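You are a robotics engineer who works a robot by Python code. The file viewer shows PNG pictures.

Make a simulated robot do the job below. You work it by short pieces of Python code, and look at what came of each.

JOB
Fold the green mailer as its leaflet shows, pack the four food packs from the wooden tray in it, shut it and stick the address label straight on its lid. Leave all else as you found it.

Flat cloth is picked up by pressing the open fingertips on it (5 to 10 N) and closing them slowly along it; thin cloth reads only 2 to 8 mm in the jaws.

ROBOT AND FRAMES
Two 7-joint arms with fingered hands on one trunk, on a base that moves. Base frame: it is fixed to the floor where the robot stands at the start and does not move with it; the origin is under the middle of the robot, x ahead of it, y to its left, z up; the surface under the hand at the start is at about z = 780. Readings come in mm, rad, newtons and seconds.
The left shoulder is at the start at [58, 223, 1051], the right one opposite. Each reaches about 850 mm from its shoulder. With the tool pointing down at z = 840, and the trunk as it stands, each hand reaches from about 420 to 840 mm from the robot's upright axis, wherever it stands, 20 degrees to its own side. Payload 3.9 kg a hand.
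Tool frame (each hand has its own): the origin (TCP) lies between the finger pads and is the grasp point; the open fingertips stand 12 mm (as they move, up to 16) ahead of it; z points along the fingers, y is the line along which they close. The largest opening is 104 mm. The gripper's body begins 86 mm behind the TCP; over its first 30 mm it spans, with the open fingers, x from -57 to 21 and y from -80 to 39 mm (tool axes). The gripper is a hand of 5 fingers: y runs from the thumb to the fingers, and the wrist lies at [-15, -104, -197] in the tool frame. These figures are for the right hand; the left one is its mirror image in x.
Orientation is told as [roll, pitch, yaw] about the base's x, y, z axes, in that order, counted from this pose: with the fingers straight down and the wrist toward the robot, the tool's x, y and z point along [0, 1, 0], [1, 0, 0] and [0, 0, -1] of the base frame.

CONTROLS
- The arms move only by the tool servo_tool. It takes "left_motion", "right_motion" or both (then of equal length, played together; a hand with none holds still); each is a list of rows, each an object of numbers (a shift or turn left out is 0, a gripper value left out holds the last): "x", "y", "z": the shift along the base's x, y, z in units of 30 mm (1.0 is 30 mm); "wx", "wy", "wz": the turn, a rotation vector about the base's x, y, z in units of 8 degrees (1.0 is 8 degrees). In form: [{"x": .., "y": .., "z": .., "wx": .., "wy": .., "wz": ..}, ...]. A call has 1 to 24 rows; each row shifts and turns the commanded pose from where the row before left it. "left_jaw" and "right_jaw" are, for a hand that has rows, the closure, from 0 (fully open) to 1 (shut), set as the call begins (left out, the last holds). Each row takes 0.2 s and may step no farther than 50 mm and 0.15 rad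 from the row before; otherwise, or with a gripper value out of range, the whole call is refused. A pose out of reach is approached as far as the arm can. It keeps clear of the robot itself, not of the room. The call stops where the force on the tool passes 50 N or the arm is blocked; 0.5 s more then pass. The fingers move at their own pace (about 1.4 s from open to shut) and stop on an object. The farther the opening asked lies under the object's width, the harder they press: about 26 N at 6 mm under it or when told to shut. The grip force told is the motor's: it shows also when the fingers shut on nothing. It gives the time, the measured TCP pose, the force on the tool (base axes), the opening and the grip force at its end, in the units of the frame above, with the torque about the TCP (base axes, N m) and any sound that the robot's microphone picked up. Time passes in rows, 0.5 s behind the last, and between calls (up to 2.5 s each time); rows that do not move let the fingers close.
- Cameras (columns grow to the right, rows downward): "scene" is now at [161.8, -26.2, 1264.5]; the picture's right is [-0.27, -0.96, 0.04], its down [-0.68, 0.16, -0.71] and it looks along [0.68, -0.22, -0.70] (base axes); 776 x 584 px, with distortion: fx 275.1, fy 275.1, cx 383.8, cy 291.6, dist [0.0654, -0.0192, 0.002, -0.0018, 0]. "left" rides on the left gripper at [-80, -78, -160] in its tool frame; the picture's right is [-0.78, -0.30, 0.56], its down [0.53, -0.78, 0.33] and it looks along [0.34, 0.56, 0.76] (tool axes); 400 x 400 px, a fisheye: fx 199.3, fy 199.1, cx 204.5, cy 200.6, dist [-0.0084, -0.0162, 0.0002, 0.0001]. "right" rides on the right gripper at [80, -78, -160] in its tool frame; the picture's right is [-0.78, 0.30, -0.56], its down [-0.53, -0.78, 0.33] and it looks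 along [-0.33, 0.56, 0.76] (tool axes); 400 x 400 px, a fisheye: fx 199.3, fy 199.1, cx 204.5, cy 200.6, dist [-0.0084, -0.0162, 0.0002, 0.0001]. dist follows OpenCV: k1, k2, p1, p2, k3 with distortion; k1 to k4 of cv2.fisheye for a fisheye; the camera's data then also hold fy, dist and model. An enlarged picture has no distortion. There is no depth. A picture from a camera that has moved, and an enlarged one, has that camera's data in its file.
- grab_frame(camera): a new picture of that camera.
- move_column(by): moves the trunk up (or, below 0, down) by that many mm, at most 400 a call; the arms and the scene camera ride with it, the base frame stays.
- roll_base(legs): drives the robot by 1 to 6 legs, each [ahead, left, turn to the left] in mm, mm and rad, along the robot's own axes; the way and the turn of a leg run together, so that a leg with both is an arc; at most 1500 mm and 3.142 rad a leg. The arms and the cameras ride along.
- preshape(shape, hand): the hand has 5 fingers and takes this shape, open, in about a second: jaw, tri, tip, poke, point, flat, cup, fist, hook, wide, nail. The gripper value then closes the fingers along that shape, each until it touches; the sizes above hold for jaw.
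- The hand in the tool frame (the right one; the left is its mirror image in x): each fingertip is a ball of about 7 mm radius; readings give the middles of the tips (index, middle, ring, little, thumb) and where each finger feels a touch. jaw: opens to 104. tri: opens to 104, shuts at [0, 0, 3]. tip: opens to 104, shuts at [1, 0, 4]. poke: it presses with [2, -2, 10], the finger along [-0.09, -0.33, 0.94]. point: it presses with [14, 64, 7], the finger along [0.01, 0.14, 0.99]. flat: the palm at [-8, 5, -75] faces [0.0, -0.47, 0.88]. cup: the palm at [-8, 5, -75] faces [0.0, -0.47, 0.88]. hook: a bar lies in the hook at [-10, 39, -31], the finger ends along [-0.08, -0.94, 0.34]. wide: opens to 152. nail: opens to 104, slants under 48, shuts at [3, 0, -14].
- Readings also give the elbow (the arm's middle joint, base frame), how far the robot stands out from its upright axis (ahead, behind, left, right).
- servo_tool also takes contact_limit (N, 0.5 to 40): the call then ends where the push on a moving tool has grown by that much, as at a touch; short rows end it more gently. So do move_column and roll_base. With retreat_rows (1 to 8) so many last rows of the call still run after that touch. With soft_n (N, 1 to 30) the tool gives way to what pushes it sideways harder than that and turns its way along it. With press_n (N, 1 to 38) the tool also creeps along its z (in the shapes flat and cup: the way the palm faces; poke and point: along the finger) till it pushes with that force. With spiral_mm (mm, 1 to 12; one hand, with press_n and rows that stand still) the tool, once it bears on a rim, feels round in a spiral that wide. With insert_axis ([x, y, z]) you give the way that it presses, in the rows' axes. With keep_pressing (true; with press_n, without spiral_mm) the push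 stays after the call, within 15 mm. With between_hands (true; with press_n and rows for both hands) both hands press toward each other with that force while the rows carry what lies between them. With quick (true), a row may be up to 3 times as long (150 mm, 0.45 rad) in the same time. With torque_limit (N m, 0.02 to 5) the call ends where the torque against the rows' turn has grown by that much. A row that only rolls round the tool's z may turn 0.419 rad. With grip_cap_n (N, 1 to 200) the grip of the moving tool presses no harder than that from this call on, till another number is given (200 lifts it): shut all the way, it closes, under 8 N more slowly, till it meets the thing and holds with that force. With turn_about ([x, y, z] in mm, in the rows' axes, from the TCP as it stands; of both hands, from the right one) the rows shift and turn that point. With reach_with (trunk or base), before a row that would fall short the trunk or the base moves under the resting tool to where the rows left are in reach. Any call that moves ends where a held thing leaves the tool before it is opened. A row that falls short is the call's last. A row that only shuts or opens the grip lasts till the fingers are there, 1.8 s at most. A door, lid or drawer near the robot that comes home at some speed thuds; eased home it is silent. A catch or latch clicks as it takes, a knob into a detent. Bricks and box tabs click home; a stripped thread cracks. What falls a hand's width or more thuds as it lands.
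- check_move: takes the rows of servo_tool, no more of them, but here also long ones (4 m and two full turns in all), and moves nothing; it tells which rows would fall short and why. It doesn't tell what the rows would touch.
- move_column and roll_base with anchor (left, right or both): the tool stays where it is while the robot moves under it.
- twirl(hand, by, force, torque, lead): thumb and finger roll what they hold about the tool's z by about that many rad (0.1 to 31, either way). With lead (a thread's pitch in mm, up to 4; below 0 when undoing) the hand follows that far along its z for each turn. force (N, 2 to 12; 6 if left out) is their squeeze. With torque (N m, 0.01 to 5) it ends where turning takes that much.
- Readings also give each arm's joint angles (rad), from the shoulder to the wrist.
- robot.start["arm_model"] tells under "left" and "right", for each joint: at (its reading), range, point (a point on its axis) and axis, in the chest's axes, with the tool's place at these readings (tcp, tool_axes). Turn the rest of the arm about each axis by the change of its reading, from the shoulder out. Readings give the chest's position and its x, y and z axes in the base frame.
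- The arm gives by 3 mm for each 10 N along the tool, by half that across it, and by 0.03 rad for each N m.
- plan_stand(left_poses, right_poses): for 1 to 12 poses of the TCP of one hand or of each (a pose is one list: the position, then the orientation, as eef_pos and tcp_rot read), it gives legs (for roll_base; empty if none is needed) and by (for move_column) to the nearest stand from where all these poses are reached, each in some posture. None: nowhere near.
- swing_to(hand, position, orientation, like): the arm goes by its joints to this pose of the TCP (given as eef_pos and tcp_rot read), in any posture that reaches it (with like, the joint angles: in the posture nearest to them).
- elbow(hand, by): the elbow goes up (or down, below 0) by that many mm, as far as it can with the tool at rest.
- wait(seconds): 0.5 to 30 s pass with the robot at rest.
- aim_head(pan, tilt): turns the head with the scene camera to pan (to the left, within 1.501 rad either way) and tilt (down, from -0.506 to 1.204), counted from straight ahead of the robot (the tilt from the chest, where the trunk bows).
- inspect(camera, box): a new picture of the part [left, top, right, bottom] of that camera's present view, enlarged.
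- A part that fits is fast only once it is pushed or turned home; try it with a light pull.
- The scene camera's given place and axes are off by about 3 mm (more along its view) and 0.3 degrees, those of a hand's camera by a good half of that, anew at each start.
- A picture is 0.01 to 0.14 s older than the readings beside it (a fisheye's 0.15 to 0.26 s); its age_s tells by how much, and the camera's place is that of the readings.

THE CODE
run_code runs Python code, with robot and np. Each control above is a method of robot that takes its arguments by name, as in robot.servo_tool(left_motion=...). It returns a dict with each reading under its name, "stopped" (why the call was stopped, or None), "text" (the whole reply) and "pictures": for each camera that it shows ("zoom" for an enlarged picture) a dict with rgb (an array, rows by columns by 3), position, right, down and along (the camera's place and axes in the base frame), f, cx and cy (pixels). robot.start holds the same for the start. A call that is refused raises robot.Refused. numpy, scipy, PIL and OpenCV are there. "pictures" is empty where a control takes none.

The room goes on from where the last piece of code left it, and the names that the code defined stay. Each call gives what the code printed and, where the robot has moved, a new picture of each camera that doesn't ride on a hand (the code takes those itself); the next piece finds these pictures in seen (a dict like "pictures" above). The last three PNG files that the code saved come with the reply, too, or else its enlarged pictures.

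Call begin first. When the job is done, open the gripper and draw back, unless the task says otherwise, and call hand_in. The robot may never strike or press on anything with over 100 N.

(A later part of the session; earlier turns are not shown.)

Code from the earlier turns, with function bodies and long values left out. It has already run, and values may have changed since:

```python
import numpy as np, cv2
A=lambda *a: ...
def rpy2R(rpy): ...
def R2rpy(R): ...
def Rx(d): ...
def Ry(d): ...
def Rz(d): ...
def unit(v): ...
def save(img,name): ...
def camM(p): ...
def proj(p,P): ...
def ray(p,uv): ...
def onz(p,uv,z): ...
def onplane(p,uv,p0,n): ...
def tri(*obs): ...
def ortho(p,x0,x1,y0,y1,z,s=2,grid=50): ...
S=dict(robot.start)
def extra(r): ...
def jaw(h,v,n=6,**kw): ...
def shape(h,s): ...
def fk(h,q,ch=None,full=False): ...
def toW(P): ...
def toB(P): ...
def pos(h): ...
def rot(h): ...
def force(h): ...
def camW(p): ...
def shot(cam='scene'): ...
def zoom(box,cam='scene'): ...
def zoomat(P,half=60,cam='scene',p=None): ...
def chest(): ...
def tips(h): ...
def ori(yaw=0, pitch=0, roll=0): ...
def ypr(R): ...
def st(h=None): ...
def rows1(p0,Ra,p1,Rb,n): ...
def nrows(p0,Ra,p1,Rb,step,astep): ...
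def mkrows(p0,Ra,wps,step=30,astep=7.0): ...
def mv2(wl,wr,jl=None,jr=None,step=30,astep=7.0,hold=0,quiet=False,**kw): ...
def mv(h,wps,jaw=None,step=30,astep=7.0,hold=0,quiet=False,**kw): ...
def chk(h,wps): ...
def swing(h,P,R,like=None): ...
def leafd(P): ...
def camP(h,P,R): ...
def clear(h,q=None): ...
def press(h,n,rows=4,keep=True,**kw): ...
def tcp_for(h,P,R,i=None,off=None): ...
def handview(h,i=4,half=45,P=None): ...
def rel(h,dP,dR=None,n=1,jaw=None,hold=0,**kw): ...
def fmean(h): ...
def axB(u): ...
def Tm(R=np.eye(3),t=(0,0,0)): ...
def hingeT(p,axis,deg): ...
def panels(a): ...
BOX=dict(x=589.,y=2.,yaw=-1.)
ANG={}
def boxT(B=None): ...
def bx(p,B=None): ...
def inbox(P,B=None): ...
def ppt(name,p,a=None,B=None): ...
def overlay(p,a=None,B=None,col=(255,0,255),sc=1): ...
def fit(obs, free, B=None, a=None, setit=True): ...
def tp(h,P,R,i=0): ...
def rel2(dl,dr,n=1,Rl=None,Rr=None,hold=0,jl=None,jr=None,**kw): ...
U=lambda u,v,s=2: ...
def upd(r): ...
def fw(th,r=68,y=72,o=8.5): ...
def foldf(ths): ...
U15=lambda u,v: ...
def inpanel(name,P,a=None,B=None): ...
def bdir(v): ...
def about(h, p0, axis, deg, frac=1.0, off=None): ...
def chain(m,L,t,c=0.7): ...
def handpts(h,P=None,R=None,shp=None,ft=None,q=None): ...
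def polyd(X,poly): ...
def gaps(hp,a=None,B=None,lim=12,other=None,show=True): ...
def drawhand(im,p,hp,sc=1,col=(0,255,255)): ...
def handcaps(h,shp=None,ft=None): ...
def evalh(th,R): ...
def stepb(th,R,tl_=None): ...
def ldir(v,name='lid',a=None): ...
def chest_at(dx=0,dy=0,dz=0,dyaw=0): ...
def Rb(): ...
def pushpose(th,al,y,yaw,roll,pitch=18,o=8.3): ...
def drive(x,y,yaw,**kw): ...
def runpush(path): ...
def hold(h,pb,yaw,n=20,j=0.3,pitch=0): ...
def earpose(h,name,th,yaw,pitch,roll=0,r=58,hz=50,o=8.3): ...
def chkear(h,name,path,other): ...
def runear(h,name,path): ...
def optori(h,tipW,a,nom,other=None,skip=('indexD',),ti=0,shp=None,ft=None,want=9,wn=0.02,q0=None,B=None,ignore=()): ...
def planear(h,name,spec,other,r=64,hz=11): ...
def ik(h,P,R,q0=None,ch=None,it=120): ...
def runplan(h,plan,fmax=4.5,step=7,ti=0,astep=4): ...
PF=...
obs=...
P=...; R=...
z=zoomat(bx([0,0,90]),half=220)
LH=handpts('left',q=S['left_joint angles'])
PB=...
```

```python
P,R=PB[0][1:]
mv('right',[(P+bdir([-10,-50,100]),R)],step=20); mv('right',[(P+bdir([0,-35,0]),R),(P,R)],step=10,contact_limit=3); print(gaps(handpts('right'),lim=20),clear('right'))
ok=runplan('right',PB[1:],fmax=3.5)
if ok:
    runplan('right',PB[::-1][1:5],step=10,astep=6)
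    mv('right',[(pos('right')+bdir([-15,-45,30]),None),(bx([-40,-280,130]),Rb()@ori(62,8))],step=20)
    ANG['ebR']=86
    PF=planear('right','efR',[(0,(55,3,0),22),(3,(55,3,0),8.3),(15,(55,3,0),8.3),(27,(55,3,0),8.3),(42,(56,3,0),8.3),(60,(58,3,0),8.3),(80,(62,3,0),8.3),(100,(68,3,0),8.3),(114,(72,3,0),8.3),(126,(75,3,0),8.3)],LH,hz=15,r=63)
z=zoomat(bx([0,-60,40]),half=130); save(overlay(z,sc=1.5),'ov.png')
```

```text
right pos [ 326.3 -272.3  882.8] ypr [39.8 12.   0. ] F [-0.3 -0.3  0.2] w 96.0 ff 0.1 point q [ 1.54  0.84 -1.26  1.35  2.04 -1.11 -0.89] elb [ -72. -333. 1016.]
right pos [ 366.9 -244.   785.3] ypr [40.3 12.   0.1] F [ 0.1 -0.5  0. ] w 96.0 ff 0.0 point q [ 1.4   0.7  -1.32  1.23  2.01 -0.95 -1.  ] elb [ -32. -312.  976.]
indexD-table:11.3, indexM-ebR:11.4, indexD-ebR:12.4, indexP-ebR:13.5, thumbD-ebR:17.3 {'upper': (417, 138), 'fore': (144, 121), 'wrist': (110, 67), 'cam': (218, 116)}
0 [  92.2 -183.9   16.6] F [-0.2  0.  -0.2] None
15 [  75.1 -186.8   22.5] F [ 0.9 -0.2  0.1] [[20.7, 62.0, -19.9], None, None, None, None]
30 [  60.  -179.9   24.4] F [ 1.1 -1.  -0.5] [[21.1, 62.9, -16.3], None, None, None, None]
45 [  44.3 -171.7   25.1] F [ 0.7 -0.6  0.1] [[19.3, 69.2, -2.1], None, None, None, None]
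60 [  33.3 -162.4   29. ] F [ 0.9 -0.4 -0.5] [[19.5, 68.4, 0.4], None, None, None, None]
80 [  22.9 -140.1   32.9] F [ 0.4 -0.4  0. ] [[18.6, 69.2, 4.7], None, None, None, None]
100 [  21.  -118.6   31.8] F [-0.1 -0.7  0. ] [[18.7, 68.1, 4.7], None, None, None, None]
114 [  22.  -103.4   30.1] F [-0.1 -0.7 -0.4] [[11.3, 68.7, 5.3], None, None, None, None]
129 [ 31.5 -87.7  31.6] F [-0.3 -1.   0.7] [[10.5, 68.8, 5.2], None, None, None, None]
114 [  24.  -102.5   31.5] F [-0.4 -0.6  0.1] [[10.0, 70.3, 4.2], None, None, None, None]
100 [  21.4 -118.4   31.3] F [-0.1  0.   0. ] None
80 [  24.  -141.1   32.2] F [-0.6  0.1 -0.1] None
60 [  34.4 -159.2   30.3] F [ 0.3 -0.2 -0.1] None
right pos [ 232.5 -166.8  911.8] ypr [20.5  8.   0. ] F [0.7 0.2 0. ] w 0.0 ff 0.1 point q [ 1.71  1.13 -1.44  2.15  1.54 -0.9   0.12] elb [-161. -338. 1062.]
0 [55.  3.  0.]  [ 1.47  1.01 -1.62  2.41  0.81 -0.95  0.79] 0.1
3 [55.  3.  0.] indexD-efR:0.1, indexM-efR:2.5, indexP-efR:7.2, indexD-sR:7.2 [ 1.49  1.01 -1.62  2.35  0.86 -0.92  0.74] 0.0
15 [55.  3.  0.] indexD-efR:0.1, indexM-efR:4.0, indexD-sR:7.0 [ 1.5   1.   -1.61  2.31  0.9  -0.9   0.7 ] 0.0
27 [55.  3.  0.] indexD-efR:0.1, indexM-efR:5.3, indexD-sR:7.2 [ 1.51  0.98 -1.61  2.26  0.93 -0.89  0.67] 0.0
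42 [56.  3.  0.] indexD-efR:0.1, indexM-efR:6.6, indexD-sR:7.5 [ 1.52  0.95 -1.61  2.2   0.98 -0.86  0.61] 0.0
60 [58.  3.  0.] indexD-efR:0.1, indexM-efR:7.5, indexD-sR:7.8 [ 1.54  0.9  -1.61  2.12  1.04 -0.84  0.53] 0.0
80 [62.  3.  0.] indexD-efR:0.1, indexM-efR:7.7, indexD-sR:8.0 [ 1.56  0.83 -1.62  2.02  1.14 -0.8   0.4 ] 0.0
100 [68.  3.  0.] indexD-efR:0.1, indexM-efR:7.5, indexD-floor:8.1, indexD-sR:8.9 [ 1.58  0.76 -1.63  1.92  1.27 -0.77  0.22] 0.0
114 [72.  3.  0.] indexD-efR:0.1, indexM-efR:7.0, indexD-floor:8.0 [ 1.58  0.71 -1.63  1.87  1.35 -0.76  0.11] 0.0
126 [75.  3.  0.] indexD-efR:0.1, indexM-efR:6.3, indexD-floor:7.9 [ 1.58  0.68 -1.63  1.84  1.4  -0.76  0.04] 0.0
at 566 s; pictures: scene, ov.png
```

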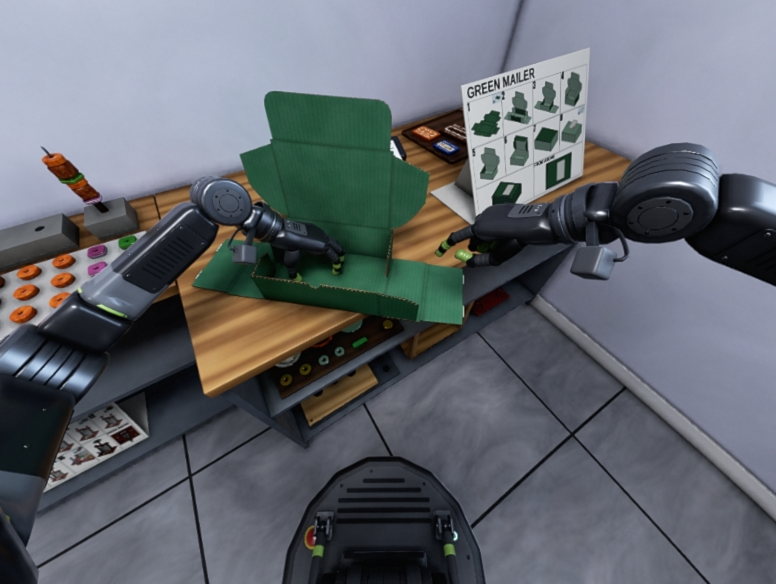

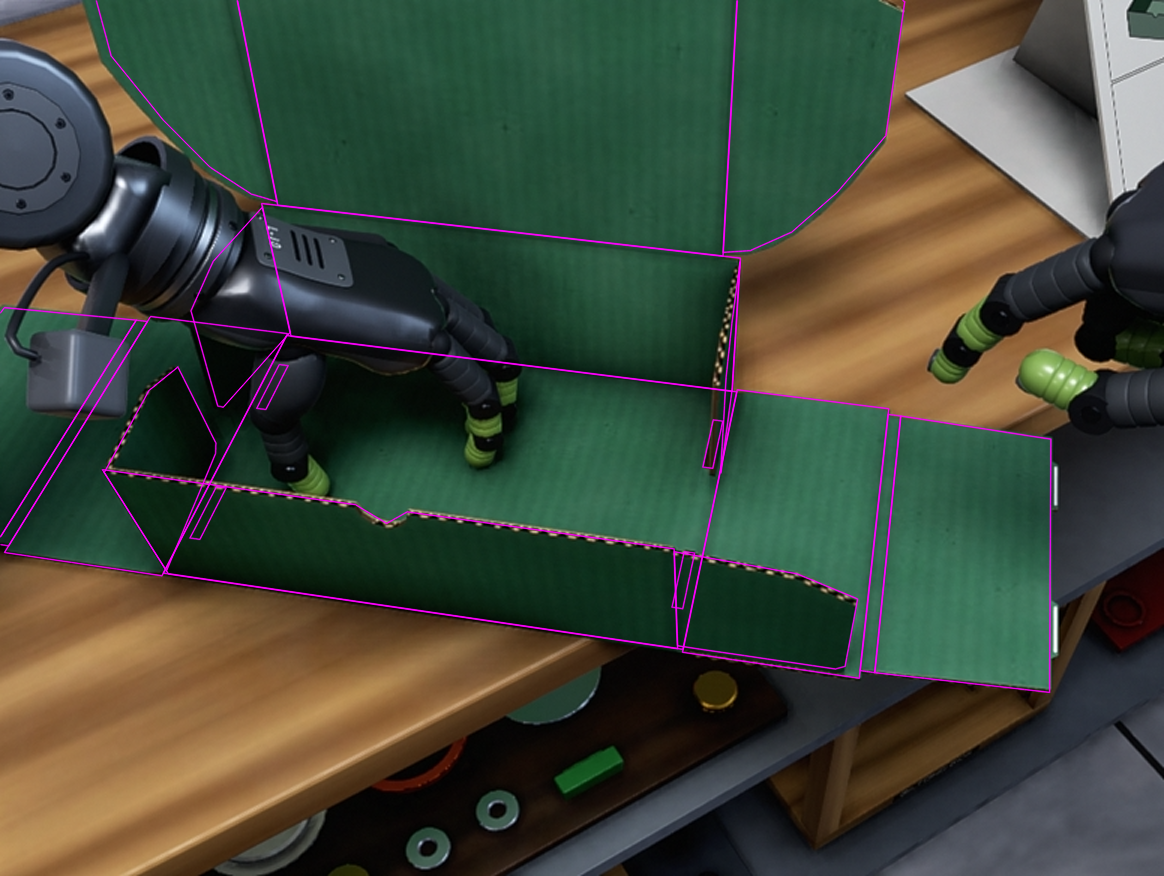

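```python
ANG['ebR']=91
P,R=PF[0][1:]
mv('right',[(P+bdir([0,-10,100]),R)],step=15); mv('right',[(P,R)],step=8,contact_limit=3); print(gaps(handpts('right'),lim=20))
th,P,R=PF[-1]; PF[-1]=(124,P+(PF[-2][1]-P)*0.17,R)
ok=runplan('right',PF[1:],fmax=3.5)
if ok:
    runplan('right',PF[::-1][1:5],step=10,astep=6)
    mv('right',[(pos('right')+bdir([0,-45,40]),None),(bx([-20,-330,110]),Rb()@ori(80,20))],step=20)
    ANG['efR']=86
z=zoomat(bx([0,-60,40]),half=130); save(overlay(z,sc=1.5),'ov.png')
```

```text
right pos [185.9 -88.5 893.4] ypr [12.9  2.8  0.2] F [-0.6 -0.   0.4] w 0.0 ff 0.1 point q [ 1.78  1.05 -1.5   2.46  1.24 -1.07  0.73] elb [-133. -343. 1066.]
right pos [193.  -82.1 789.4] ypr [12.8  3.2 -0.2] F [-0.1 -0.1 -1. ] w 0.0 ff 0.0 point q [ 1.5   1.01 -1.65  2.42  0.79 -0.96  0.82] elb [-125. -338. 1013.]
indexD-efR:12.3, indexD-sR:14.3, indexM-efR:14.4, indexP-efR:18.2
3 [ -86.6 -184.5   16.3] F [-0.1  0.  -0.1] None
15 [ -73.5 -185.6   16.3] F [-1.  -0.   0.2] [[11.5, 70.0, -2.6], None, None, None, None]
27 [ -59.7 -181.    14.8] F [-1.3 -0.4 -0.3] [[10.0, 69.9, -3.3], None, None, None, None]
42 [ -45.5 -174.5   15. ] F [-0.6 -0.2  0. ] [[9.8, 69.8, 4.5], None, None, None, None]
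60 [ -29.1 -162.2   15.7] F [-0.7 -0.7  0.1] [[12.2, 69.8, -2.0], None, None, None, None]
80 [ -20.  -140.    16.9] F [-0.4 -0.7 -0.2] [[19.3, 68.3, -3.3], None, None, None, None]
100 [ -17.6 -116.5   15.6] F [ 0.2 -0.4  0. ] [[19.3, 69.3, -3.5], None, None, None, None]
114 [ -19.4 -103.8   16.4] F [-0.1 -0.8 -0.6] [[17.9, 69.0, -3.0], None, None, None, None]
124 [-22.7 -93.6  17.3] F [ 0.9 -0.5  0.4] [[18.7, 69.2, -3.3], None, None, None, None]
114 [ -20.7 -101.8   14.7] F [ 0.7 -0.4 -0.1] [[19.5, 67.6, 0.1], None, None, None, None]
100 [ -18.2 -119.6   17. ] F [ 0.  -0.6  0.2] [[18.8, 68.4, -2.5], None, None, None, None]
80 [ -21.2 -141.5   15.7] F [-0.2 -0.1  0.2] None
60 [ -30.9 -159.4   15.9] F [-0.3  0.3  0.1] None
right pos [ 212.6 -218.   890.3] ypr [38.3 20.3 -0.1] F [-0.4  0.2  0.8] w 95.9 ff 0.0 point q [ 1.55  1.28 -1.41  1.91  2.23 -0.8  -0.89] elb [-211. -337. 1039.]
at 590 s; pictures: scene, ov.png
```

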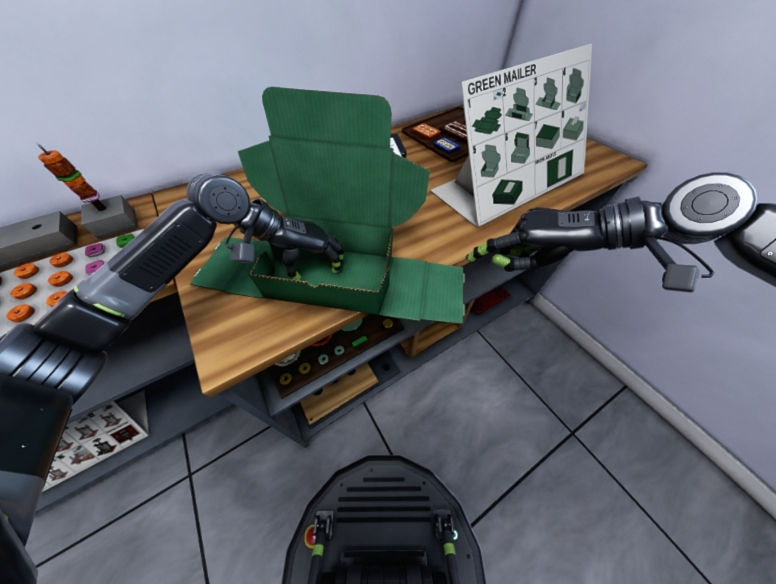

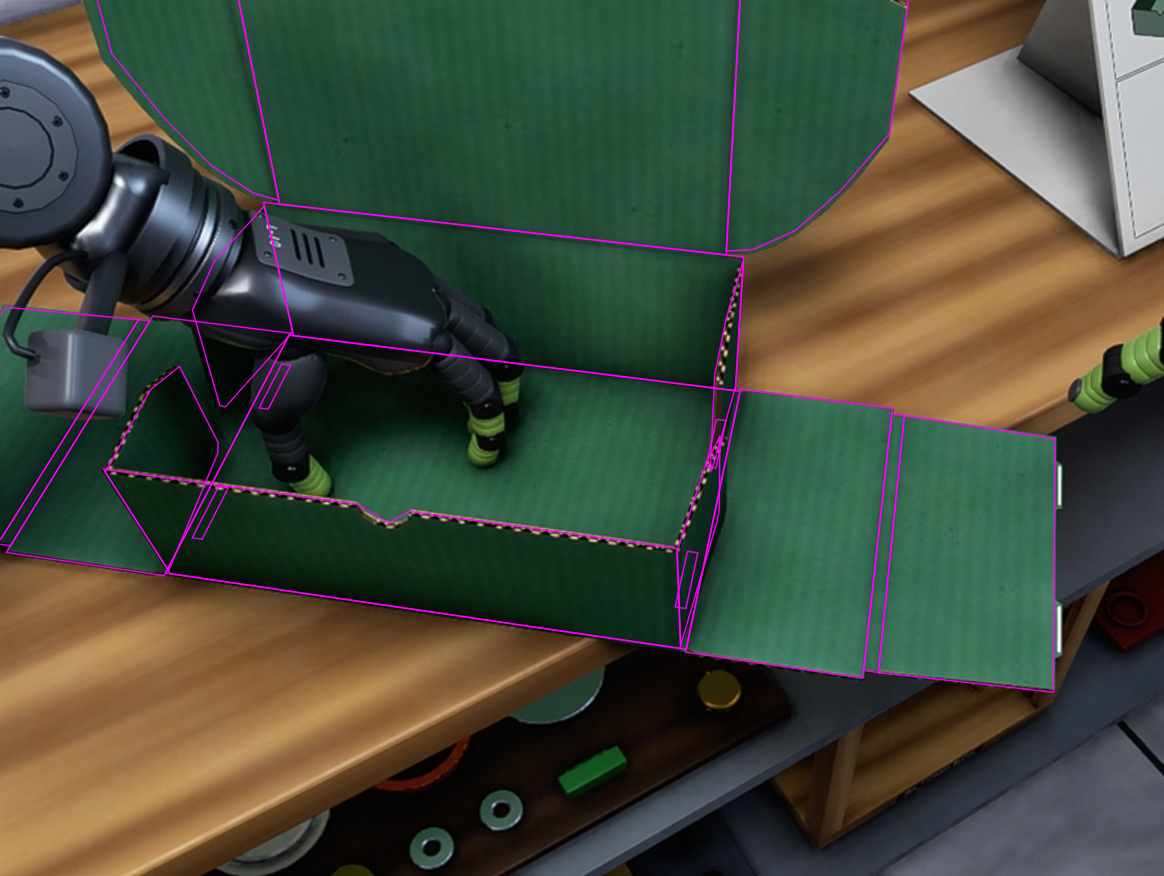

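```python
shape('right','jaw'); jaw('right',0.45,n=6); print(S['right_fingertips'])
FT45=np.array(S['right_fingertips'])
def ftjaw(h,j):
    o=52*(1-j); f=np.array([[6,7+o,3.5],[-11,7+o,4],[-27.5,8+o,0],[-42.5,9+o*0.92,-12-7*(1-j)],[0,-8-o,2.5]])
    return f if h=='right' else f*A(-1,1,1)
def sidepose(h,s_,t_,i_,pitch,r=56,o=8.3,x=-2,j=0.45,yaw=90):
    n='R' if h=='right' else 'L'; sg=-1 if h=='right' else 1
    a=dict(ANG); a['s'+n]=s_; a['t'+n]=t_; a['i'+n]=i_
    R=Rb()@ori(-sg*yaw,pitch); ft=ftjaw(h,j)
    return ppt('i'+n,(x,sg*(210+r),-o),a)-R@ft[1],R,a,ft
def chkside(h,path,other):
    q=None
    for p in path:
        P,R,a,ft=sidepose(h,*p); q,e1,e2,pts=ik(h,P,R,q)
        print(p[:4],gaps(handpts(h,P,R,'jaw',ft,q=q),a,lim=6,other=other),q.round(2),round(e1,1),'thumb',inbox(P+R@ft[4]).round())
SP=[(0,0,0,62,115,22),(0,0,0,62,58,22),(10,4,4,62,58,12),(25,6,6,60),(45,6,6,55),(65,6,6,50),(88,6,6,45),(90,30,10,40),(90,55,12,33),(90,78,12,25)]
chkside('right',SP,LH)
```

```text
[[6.2, 34.6, 3.4], [-10.5, 36.2, 4.5], [-26.9, 36.0, 0.1], [-42.7, 37.7, -12.1], [-0.4, -36.5, 2.6]]
(0, 0, 0, 62)  [ 0.61  0.82 -0.74  1.11  2.82 -1.39 -2.  ] 0.1 thumb [ -13. -360.  -85.]
(0, 0, 0, 62) middleM-iR:-8.5, ringM-iR:-7.7, indexM-iR:-3.5, ringD-iR:-3.4, middleD-iR:-1.8, littleD-iR:0.9, indexD-iR:1.9, littleM-iR:2.3, indexP-iR:3.5 [ 0.61  0.75 -0.73  1.2   2.76 -1.26 -1.97] 0.1 thumb [ -13. -303.  -85.]
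(10, 4, 4, 62) middleM-iR:-8.3, ringM-iR:-8.2, middleD-iR:-7.6, ringD-iR:-7.5, indexM-iR:-5.8, indexD-iR:-4.1, littleD-iR:0.4 [ 0.6   0.81 -0.68  1.34  2.76 -1.18 -1.88] 0.1 thumb [ -13. -303.  -41.]
(25, 6, 6, 60) middleM-iR:-8.5, middleD-iR:-7.8, ringM-iR:-7.8, ringD-iR:-7.1, indexM-iR:-3.9, indexD-iR:-3.2, littleD-iR:2.8 [ 0.64  0.85 -0.67  1.49  2.72 -1.07 -1.75] 0.1 thumb [ -13. -289.    2.]
(45, 6, 6, 55) middleM-iR:-5.2, middleD-iR:-4.5, ringM-iR:-2.4, ringD-iR:-1.7, indexD-iR:0.3, indexM-iR:0.3 [ 0.75  0.89 -0.71  1.64  2.61 -0.92 -1.55] 0.1 thumb [ -13. -264.   45.]
(65, 6, 6, 50) middleM-iR:-0.7, middleD-iR:-0.0, indexD-iR:0.4, ringD-iR:1.7, ringM-iR:3.1, indexM-iR:4.6 [ 0.91  0.87 -0.82  1.72  2.46 -0.79 -1.34] 0.1 thumb [ -13. -228.   77.]
(88, 6, 6, 45) middleD-iR:0.1, indexD-iR:0.5, ringD-iR:2.8, middleM-iR:4.6 [ 1.1   0.79 -0.98  1.74  2.28 -0.69 -1.11] 0.1 thumb [ -13. -177.   93.]
(90, 30, 10, 40) middleD-iR:0.1, indexD-iR:0.6, ringD-iR:3.9 [ 1.22  0.73 -1.11  1.73  2.15 -0.64 -0.96] 0.0 thumb [ -13. -147.   88.]
(90, 55, 12, 33) thumbD-sR:-0.8, middleD-iR:0.1, thumbD-tR:0.6, indexD-iR:0.6, thumbD-efR:1.7, ringD-iR:4.2 [ 1.33  0.68 -1.24  1.7   2.02 -0.63 -0.8 ] 0.0 thumb [ -13. -132.   75.]
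(90, 78, 12, 25) thumbD-efR:-7.1, thumbD-sR:-4.8, middleD-iR:0.1, indexD-iR:0.6, ringD-iR:4.1 [ 1.43  0.63 -1.35  1.68  1.91 -0.67 -0.66] 0.0 thumb [ -13. -128.   60.]
at 593 s; pictures: scene
```

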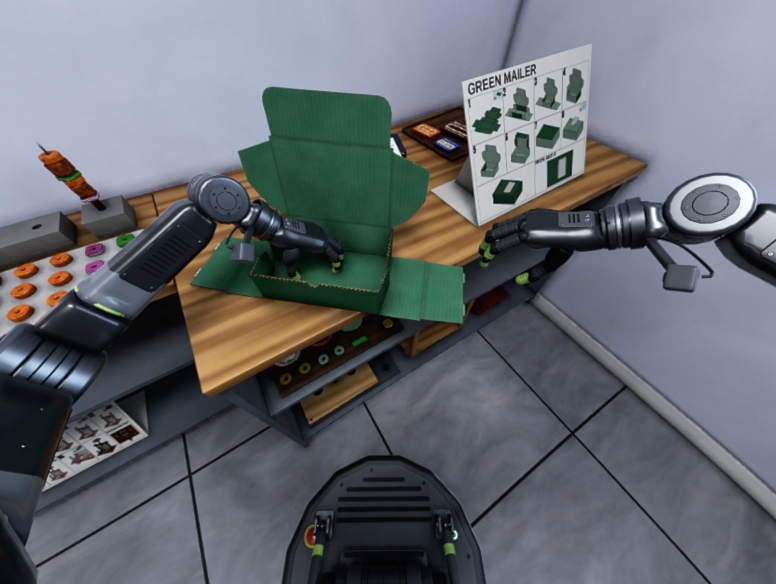

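```python
SP=[(0,0,0,56,118,24,-2,0,80),(0,0,0,56,60,22,-2,0,80),(10,4,4,56,60,16,-2,0,81),(25,6,6,55,59,11,-2,0,83),(45,6,6,52,58,9,-2,0.05,86),(65,6,6,48,57,8.3,-2,0.2,89),(80,6,6,45,56,8.3,-2,0.3,90),(88,7,7,44,56,8.3,-2,0.35,90)]
chkside('right',SP,LH)
def runside(h,path,fmax=6,step=8):
    for p in path:
        P,R,a,ft=sidepose(h,*p); r=mv(h,[(P,R)],jaw=p[7],step=step,astep=4,hold=2,quiet=True); F=Rb().T@fmean(h)
        print(p[:3],inbox(tips(h)[1]).round(1),inbox(tips(h)[4]).round(1),'F',F.round(1),[i for i,t in enumerate(S[h+'_touch'] or []) if t])
        if r['stopped'] or np.linalg.norm(F)>fmax: print('halted'); return False
    return True
P,R,a,ft=sidepose('right',*SP[0])
mv('right',[(P+bdir([0,-10,90]),R)],jaw=0,step=15); mv('right',[(P,R)],step=10,contact_limit=4); print(gaps(handpts('right',q=S['right_joint angles']),lim=25))
ok=runside('right',SP[1:])
z=zoomat(bx([0,-80,60]),half=140); save(overlay(z,dict(ANG,sR=88,tR=7,iR=7,efR=90),sc=1.5),'ov.png')
```

```text
(0, 0, 0, 56)  [ 0.43  0.92 -0.63  1.31  2.82 -1.14 -2.03] 0.1 thumb [ -25. -393. -122.]
(0, 0, 0, 56) middleM-iR:-0.4, middleD-iR:2.6, ringM-iR:4.2, ringD-iR:4.9, littleD-iR:5.9 [ 0.44  0.84 -0.65  1.4   2.75 -1.   -1.99] 0.1 thumb [ -25. -335. -120.]
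(10, 4, 4, 56) middleM-iR:0.3, middleD-iR:1.0, ringD-iR:5.5, ringM-iR:5.7 [ 0.45  0.9  -0.61  1.51  2.73 -0.96 -1.89] 0.0 thumb [ -23. -336.  -79.]
(25, 6, 6, 55) middleM-iR:0.5, middleD-iR:1.2, indexD-iR:1.6, ringD-iR:3.1 [ 0.52  0.94 -0.61  1.61  2.69 -0.9  -1.75] 0.1 thumb [ -21. -323.  -33.]
(45, 6, 6, 52) indexD-iR:-0.0, middleD-iR:0.8, ringD-iR:2.1, middleM-iR:2.2 [ 0.69  0.95 -0.69  1.7   2.58 -0.84 -1.54] 0.1 thumb [ -18. -294.   16.]
(65, 6, 6, 48) indexD-iR:0.1, middleD-iR:0.1, ringD-iR:1.9, middleM-iR:2.9 [ 0.9   0.9  -0.82  1.74  2.43 -0.79 -1.31] 0.1 thumb [ -14. -247.   60.]
(80, 6, 6, 45) middleD-iR:0.1, indexD-iR:0.5, ringD-iR:2.3, middleM-iR:4.5 [ 1.04  0.84 -0.92  1.75  2.31 -0.74 -1.16] 0.0 thumb [ -13. -208.   80.]
(88, 7, 7, 44) middleD-iR:0.1, indexD-iR:0.5, ringD-iR:2.9 [ 1.09  0.79 -0.97  1.75  2.25 -0.7  -1.08] 0.0 thumb [ -13. -183.   86.]
right pos [ 186.7 -250.1  802.5] ypr [38.1 56.2 -0.2] F [1.2 1.1 0.3] w 97.6 ff 0.0 jaw q [ 0.39  1.08 -0.5   1.55  2.86 -1.04 -1.87] elb [-248. -287.  901.]
right pos [ 192.4 -241.5  709.9] ypr [37.9 55.8  0.3] F [-0.2  0.4 -0.7] w 97.6 ff 0.0 jaw q [ 0.3   0.76 -0.3   1.31  2.52 -1.22 -1.84] elb [-212. -227.  823.]

(0, 0, 0) [  -1.9 -269.8  -22.5] [ -23.2 -334.8 -118.7] F [ 0.2 -0.3 -0.1] []
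(10, 4, 4) [  -1.1 -270.5   19.6] [ -22.1 -335.9  -76.4] F [-0.2  0.1 -0.6] [1]
(25, 6, 6) [  -2.9 -255.4   62.5] [ -21.1 -322.9  -32.6] F [ 0.1 -0.2 -1.2] [1]
(45, 6, 6) [  -2.9 -224.7  108. ] [ -18.7 -294.9   18.7] F [ 0.2 -0.7 -0.8] [1]
(65, 6, 6) [  -1.8 -180.5  132.1] [ -13.9 -246.5   59.6] F [ 0.3 -0.9 -0.3] [0]
(80, 6, 6) [  -0.8 -143.7  141.1] [ -12.8 -206.5   79.5] F [-0.1 -0.5 -0.1] [0]
(88, 7, 7) [  -2.6 -122.7  144. ] [ -13.5 -182.2   87.8] F [ 0.2 -0.6 -0.1] [0]
at 613 s; pictures: scene, ov.png
```

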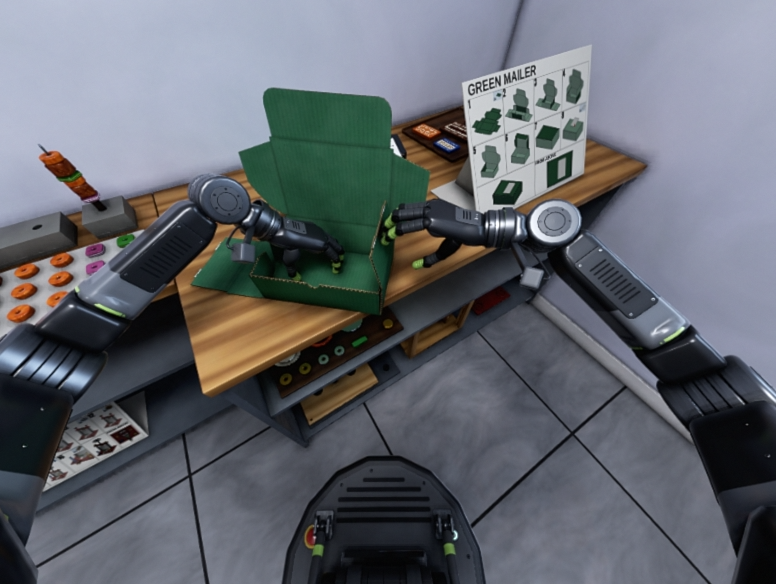

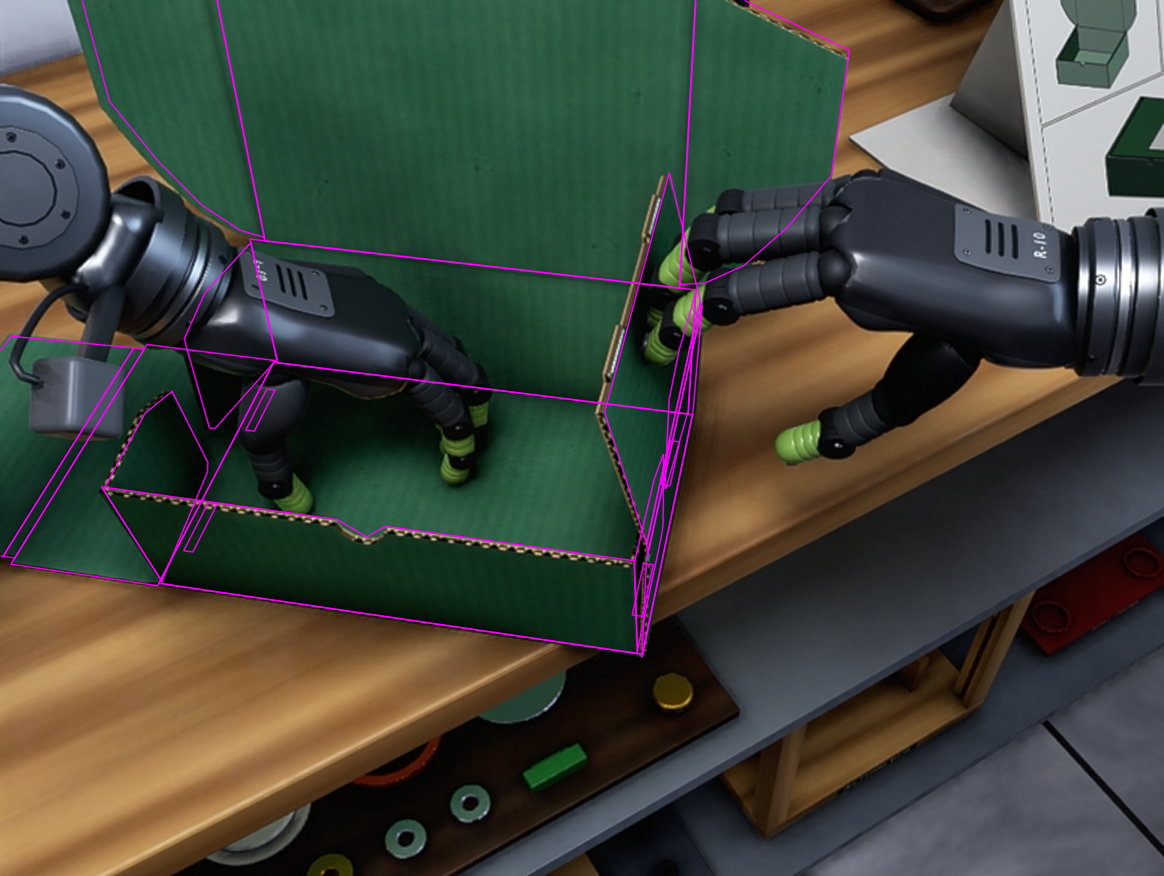

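```python
ANG.update(efR=90,ebR=90)
def sidej(h,s_,t_,i_,pitch,r=56,yth=133.0):
    n='R' if h=='right' else 'L'; sg=-1 if h=='right' else 1
    a=dict(ANG); a['s'+n]=s_; a['t'+n]=t_; a['i'+n]=i_
    f=inbox(ppt('i'+n,(0,sg*(210+r),-8.3),a)); L=(yth-abs(f[1]))/np.cos(np.radians(pitch))
    return float(np.clip(1-(L-15)/104,0,1))
SP2=[(90,22,12,41,56,8.3,-2,0.36,90),(90,38,16,38,56,8.3,-2,0.36,90),(90,52,20,34,56,8.3,-2,0.36,90),(90,64,24,28,56,8.3,-2,0.36,90)]
chkside('right',SP2,LH)
ok=runside('right',SP2,step=6)
z=zoomat(bx([-20,-100,70]),half=75); save(overlay(z,dict(ANG,sR=90,tR=64,iR=24),sc=1.5),'ov.png'); save(cv2.resize(z['rgb'],None,fx=1.5,fy=1.5,interpolation=cv2.INTER_CUBIC),'z.png')
zr=handview('right',half=80,P=bx([-40,-110,70])); save(cv2.resize(zr['rgb'],None,fx=2,fy=2),'r.png')
```

```text
(90, 22, 12, 41) middleD-iR:0.1, indexD-iR:0.6, ringD-iR:3.7 [ 1.01  0.65 -0.82  1.73  1.96 -0.81 -0.88] 0.0 thumb [ -13. -160.   84.]
(90, 38, 16, 38) middleD-iR:0.1, indexD-iR:0.6, ringD-iR:4.1 [ 1.06  0.62 -0.88  1.71  1.89 -0.8  -0.82] 0.0 thumb [ -13. -145.   75.]
(90, 52, 20, 34) middleD-iR:0.1, indexD-iR:0.6, thumbD-sR:4.1, ringD-iR:4.2 [ 1.1   0.6  -0.94  1.69  1.82 -0.81 -0.75] 0.0 thumb [ -13. -137.   64.]
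(90, 64, 24, 28) middleD-iR:0.1, indexD-iR:0.5, thumbD-sR:2.7, ringD-iR:4.1, thumbD-efR:5.2 [ 1.17  0.58 -1.01  1.68  1.73 -0.84 -0.66] 0.0 thumb [ -13. -135.   56.]
(90, 22, 12) [ -2.4 -97.8 136.4] [ -13.6 -160.3   83.6] F [ 0.3 -1.6  0.2] [0]
(90, 38, 16) [ -2.3 -81.9 122.9] [ -13.3 -146.    74.5] F [-0.  -2.1  1.2] [1]
(90, 52, 20) [ -0.6 -66.  109.2] [ -12.7 -136.2   63.7] F [ 0.1 -1.2  1.4] [1]
(90, 64, 24) [ -0.9 -62.1  93.8] [ -12.9 -134.9   55.7] F [0.6 0.1 1.9] [1]
at 619 s; pictures: scene, ov.png, z.png, r.png
```

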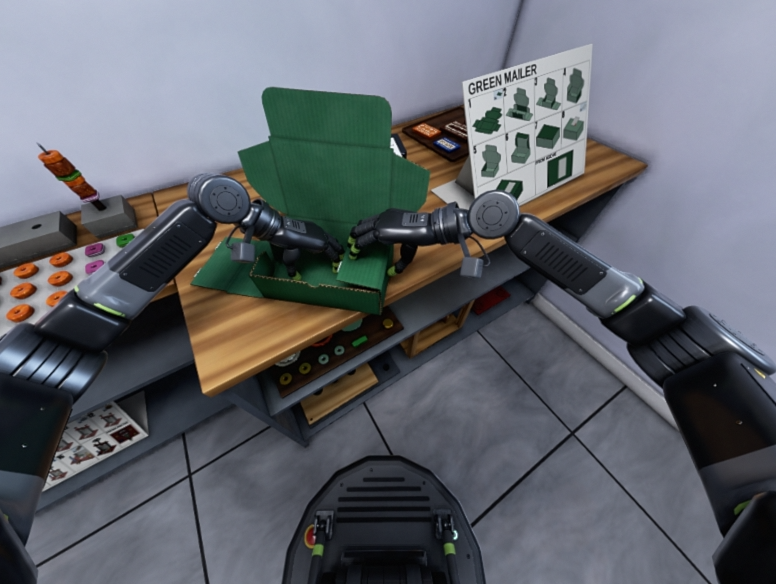

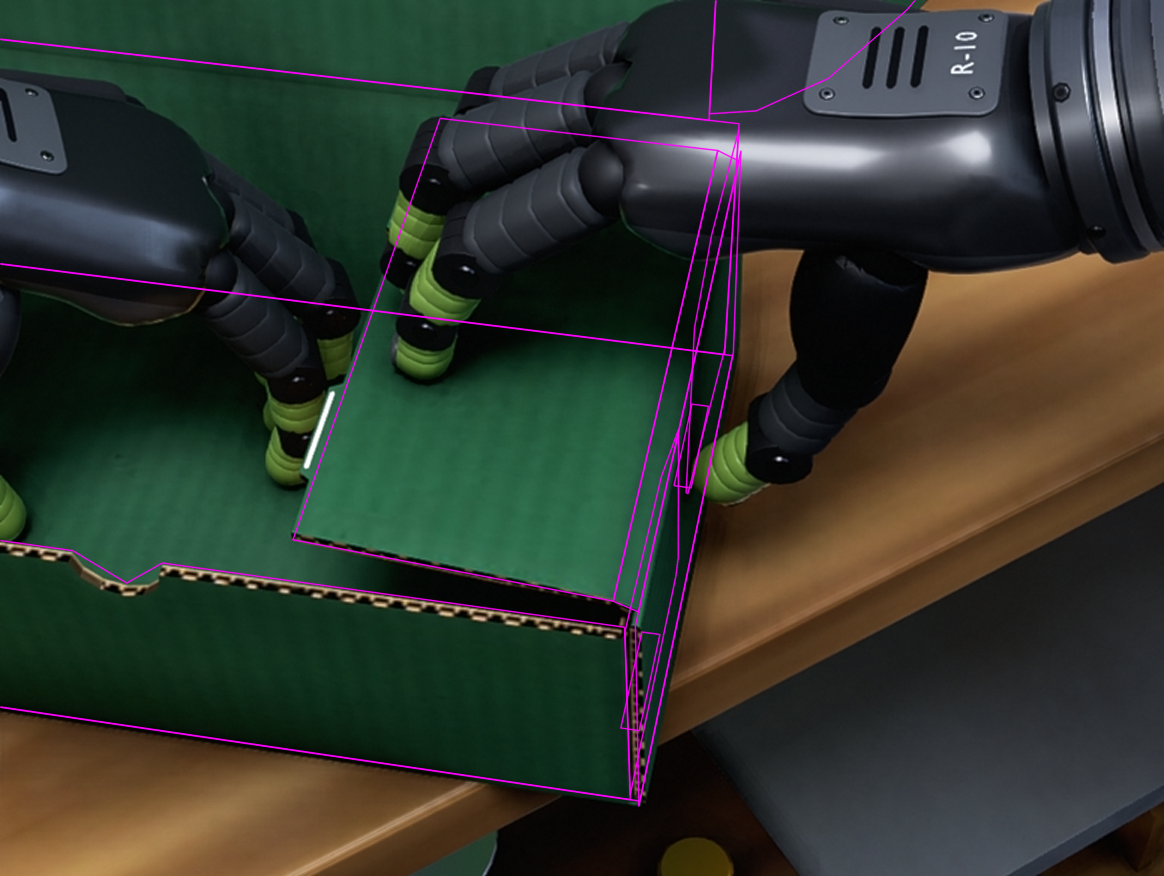

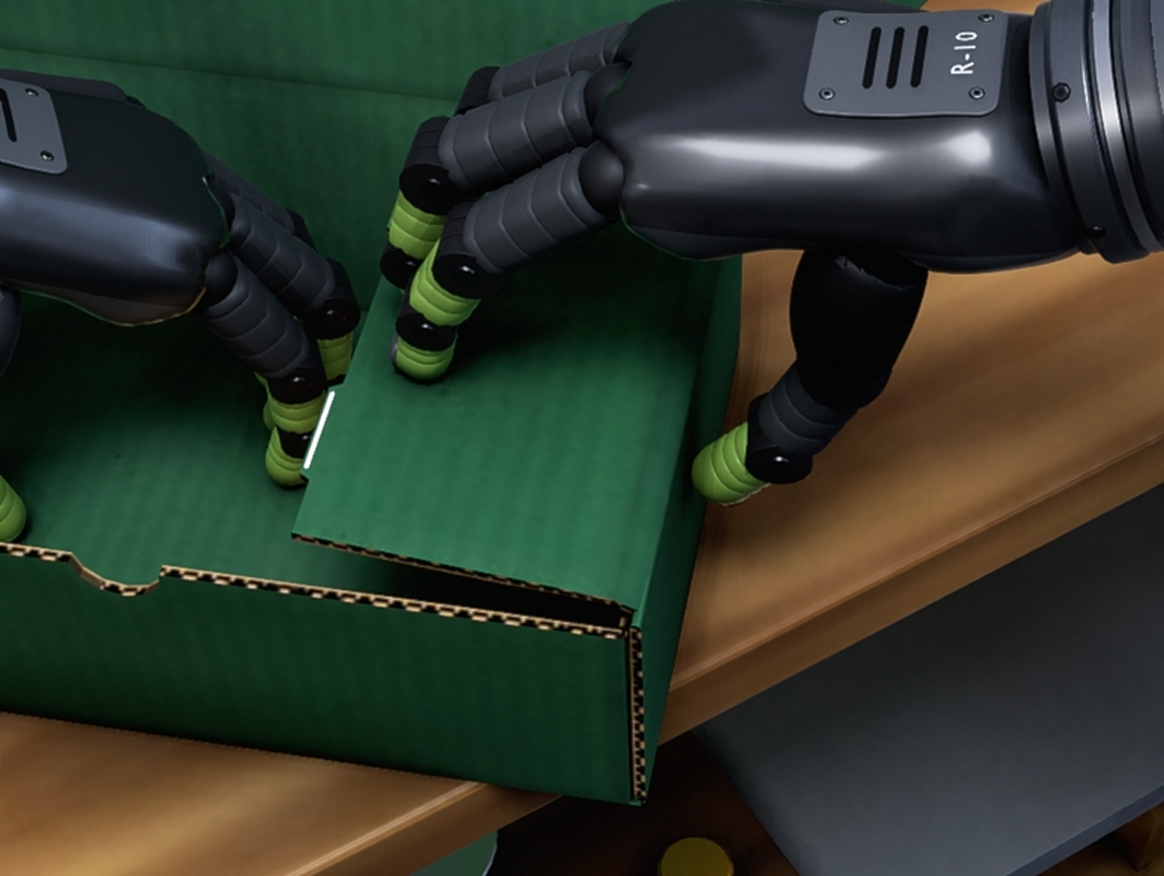

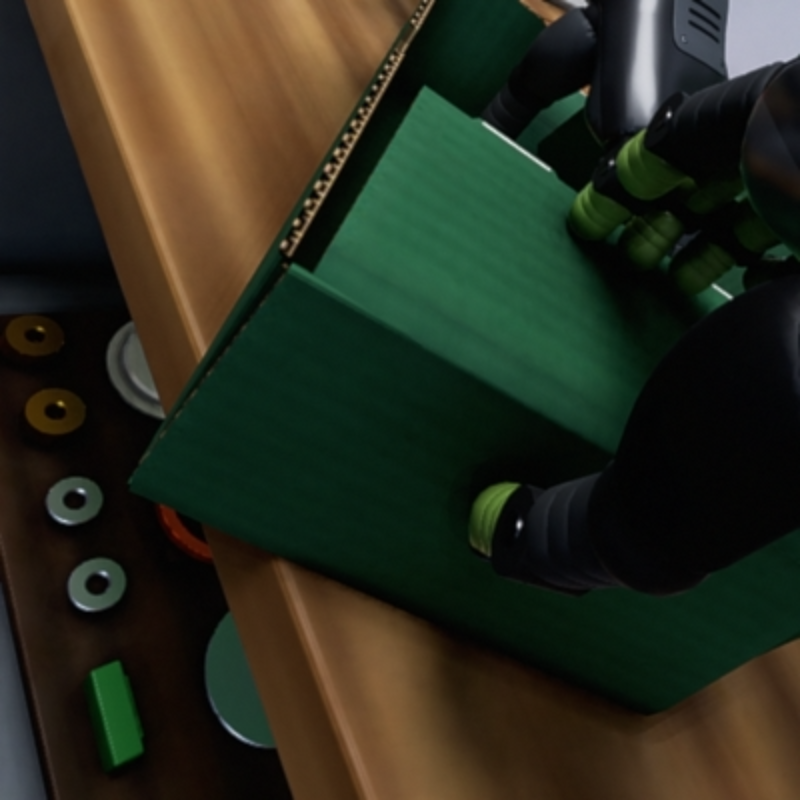

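```python
def rollpath(h,tots):
    out=[]
    for T in tots:
        t_=np.interp(T,[88,106,124,142,158,180],[64,74,82,87,89,90]); pitch=np.interp(T,[88,106,124,142,160,180],[28,22,15,9,4,2])
        r=np.interp(T,[88,140,180],[56,54,50])
        out.append((90,round(t_,1),round(T-t_,1),pitch,r,8.3,-2,sidej(h,90,t_,T-t_,pitch,r,133.3),90))
    return out
SP3=rollpath('right',[96,104,112,120,128,136,144,151,158])
chkside('right',SP3[::2],LH)
ok=runside('right',SP3,step=4,fmax=7); st('right')
z=zoomat(bx([-20,-100,70]),half=75); save(overlay(z,dict(ANG,sR=90,tR=89,iR=69),sc=1.5),'ov.png'); save(cv2.resize(z['rgb'],None,fx=1.5,fy=1.5,interpolation=cv2.INTER_CUBIC),'z.png')
```

```text
(90, np.float64(68.4), np.float64(27.6), np.float64(25.333333333333332)) middleD-iR:0.1, indexD-iR:0.5, thumbD-sR:1.4, thumbD-efR:3.9, ringD-iR:4.0 [ 1.19  0.57 -1.04  1.67  1.7  -0.86 -0.63] 0.0 thumb [ -13. -134.   52.]
(90, np.float64(76.7), np.float64(35.3), np.float64(19.666666666666668)) middleD-iR:0.1, indexD-iR:0.5, thumbD-sR:1.3, thumbD-efR:3.8, ringD-iR:3.8 [ 1.24  0.55 -1.09  1.66  1.64 -0.91 -0.55] 0.0 thumb [ -13. -134.   45.]
(90, np.float64(83.1), np.float64(44.9), np.float64(13.666666666666666)) middleD-iR:0.1, indexD-iR:0.4, thumbD-sR:1.2, ringD-iR:3.4, thumbD-efR:3.7 [ 1.29  0.53 -1.15  1.64  1.59 -0.97 -0.49] 0.0 thumb [ -13. -134.   39.]
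(90, np.float64(87.2), np.float64(56.8), np.float64(8.444444444444445)) middleD-iR:0.1, indexD-iR:0.3, thumbD-sR:1.0, ringD-iR:2.8, thumbD-efR:3.5 [ 1.33  0.51 -1.19  1.62  1.55 -1.03 -0.44] 0.0 thumb [ -13. -134.   35.]
(90, np.float64(89.0), np.float64(69.0), np.float64(4.555555555555555)) middleD-iR:0.1, indexD-iR:0.2, thumbD-sR:0.9, ringD-iR:2.3, thumbD-efR:3.4 [ 1.36  0.49 -1.22  1.61  1.53 -1.08 -0.41] 0.0 thumb [ -13. -133.   32.]
(90, np.float64(68.4), np.float64(27.6)) [ -2.9 -62.3  85.7] [ -13.2 -132.7   52.4] F [-0.8 -3.6  2.8] [0, 1, 4]
(90, np.float64(72.9), np.float64(31.1)) [ -1.5 -62.1  76.9] [ -12.6 -132.1   47.6] F [-0.  -3.7  5.5] [0, 1, 4]
(90, np.float64(76.7), np.float64(35.3)) [ -2.2 -64.3  70.7] [ -13.7 -133.8   45.9] F [ 0.  -3.8  5.2] [0, 1, 4]
(90, np.float64(80.2), np.float64(39.8)) [ -1.9 -65.2  59.8] [ -13.1 -132.8   41.5] F [ 0.2 -4.1  4.5] [0, 1, 4]
(90, np.float64(83.1), np.float64(44.9)) [ -2.2 -67.7  52. ] [ -12.6 -131.8   36.7] F [ 0.4 -2.5  3.5] [0, 1, 2, 4]
(90, np.float64(85.3), np.float64(50.7)) [ -1.5 -74.2  47. ] [ -12.5 -132.1   36.3] F [ 0.3 -2.5  3.7] [0, 1, 4]
(90, np.float64(87.2), np.float64(56.8)) [ -1.8 -80.9  42.4] [ -12.7 -134.    34.8] F [ 0.4 -3.3  3.8] [0, 1, 4]
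(90, np.float64(88.1), np.float64(62.9)) [ -1.5 -86.9  38. ] [ -14.  -131.8   33.3] F [ 0.3 -5.8  3.3] [0, 1, 4]
(90, np.float64(89.0), np.float64(69.0)) [ -3.  -94.6  34.7] [ -14.1 -133.5   32.6] F [-0.  -5.5  2. ] [0, 1, 4]
right pos [363.  -60.5 817.8] ypr [48.1  4.4  0. ] F [-4.  -3.1  3.3] w 27.6 ff 5.2 jaw q [ 1.38  0.5  -1.23  1.62  1.53 -1.07 -0.4 ] elb [  22. -284.  960.]
at 630 s; pictures: scene, ov.png, z.png
```

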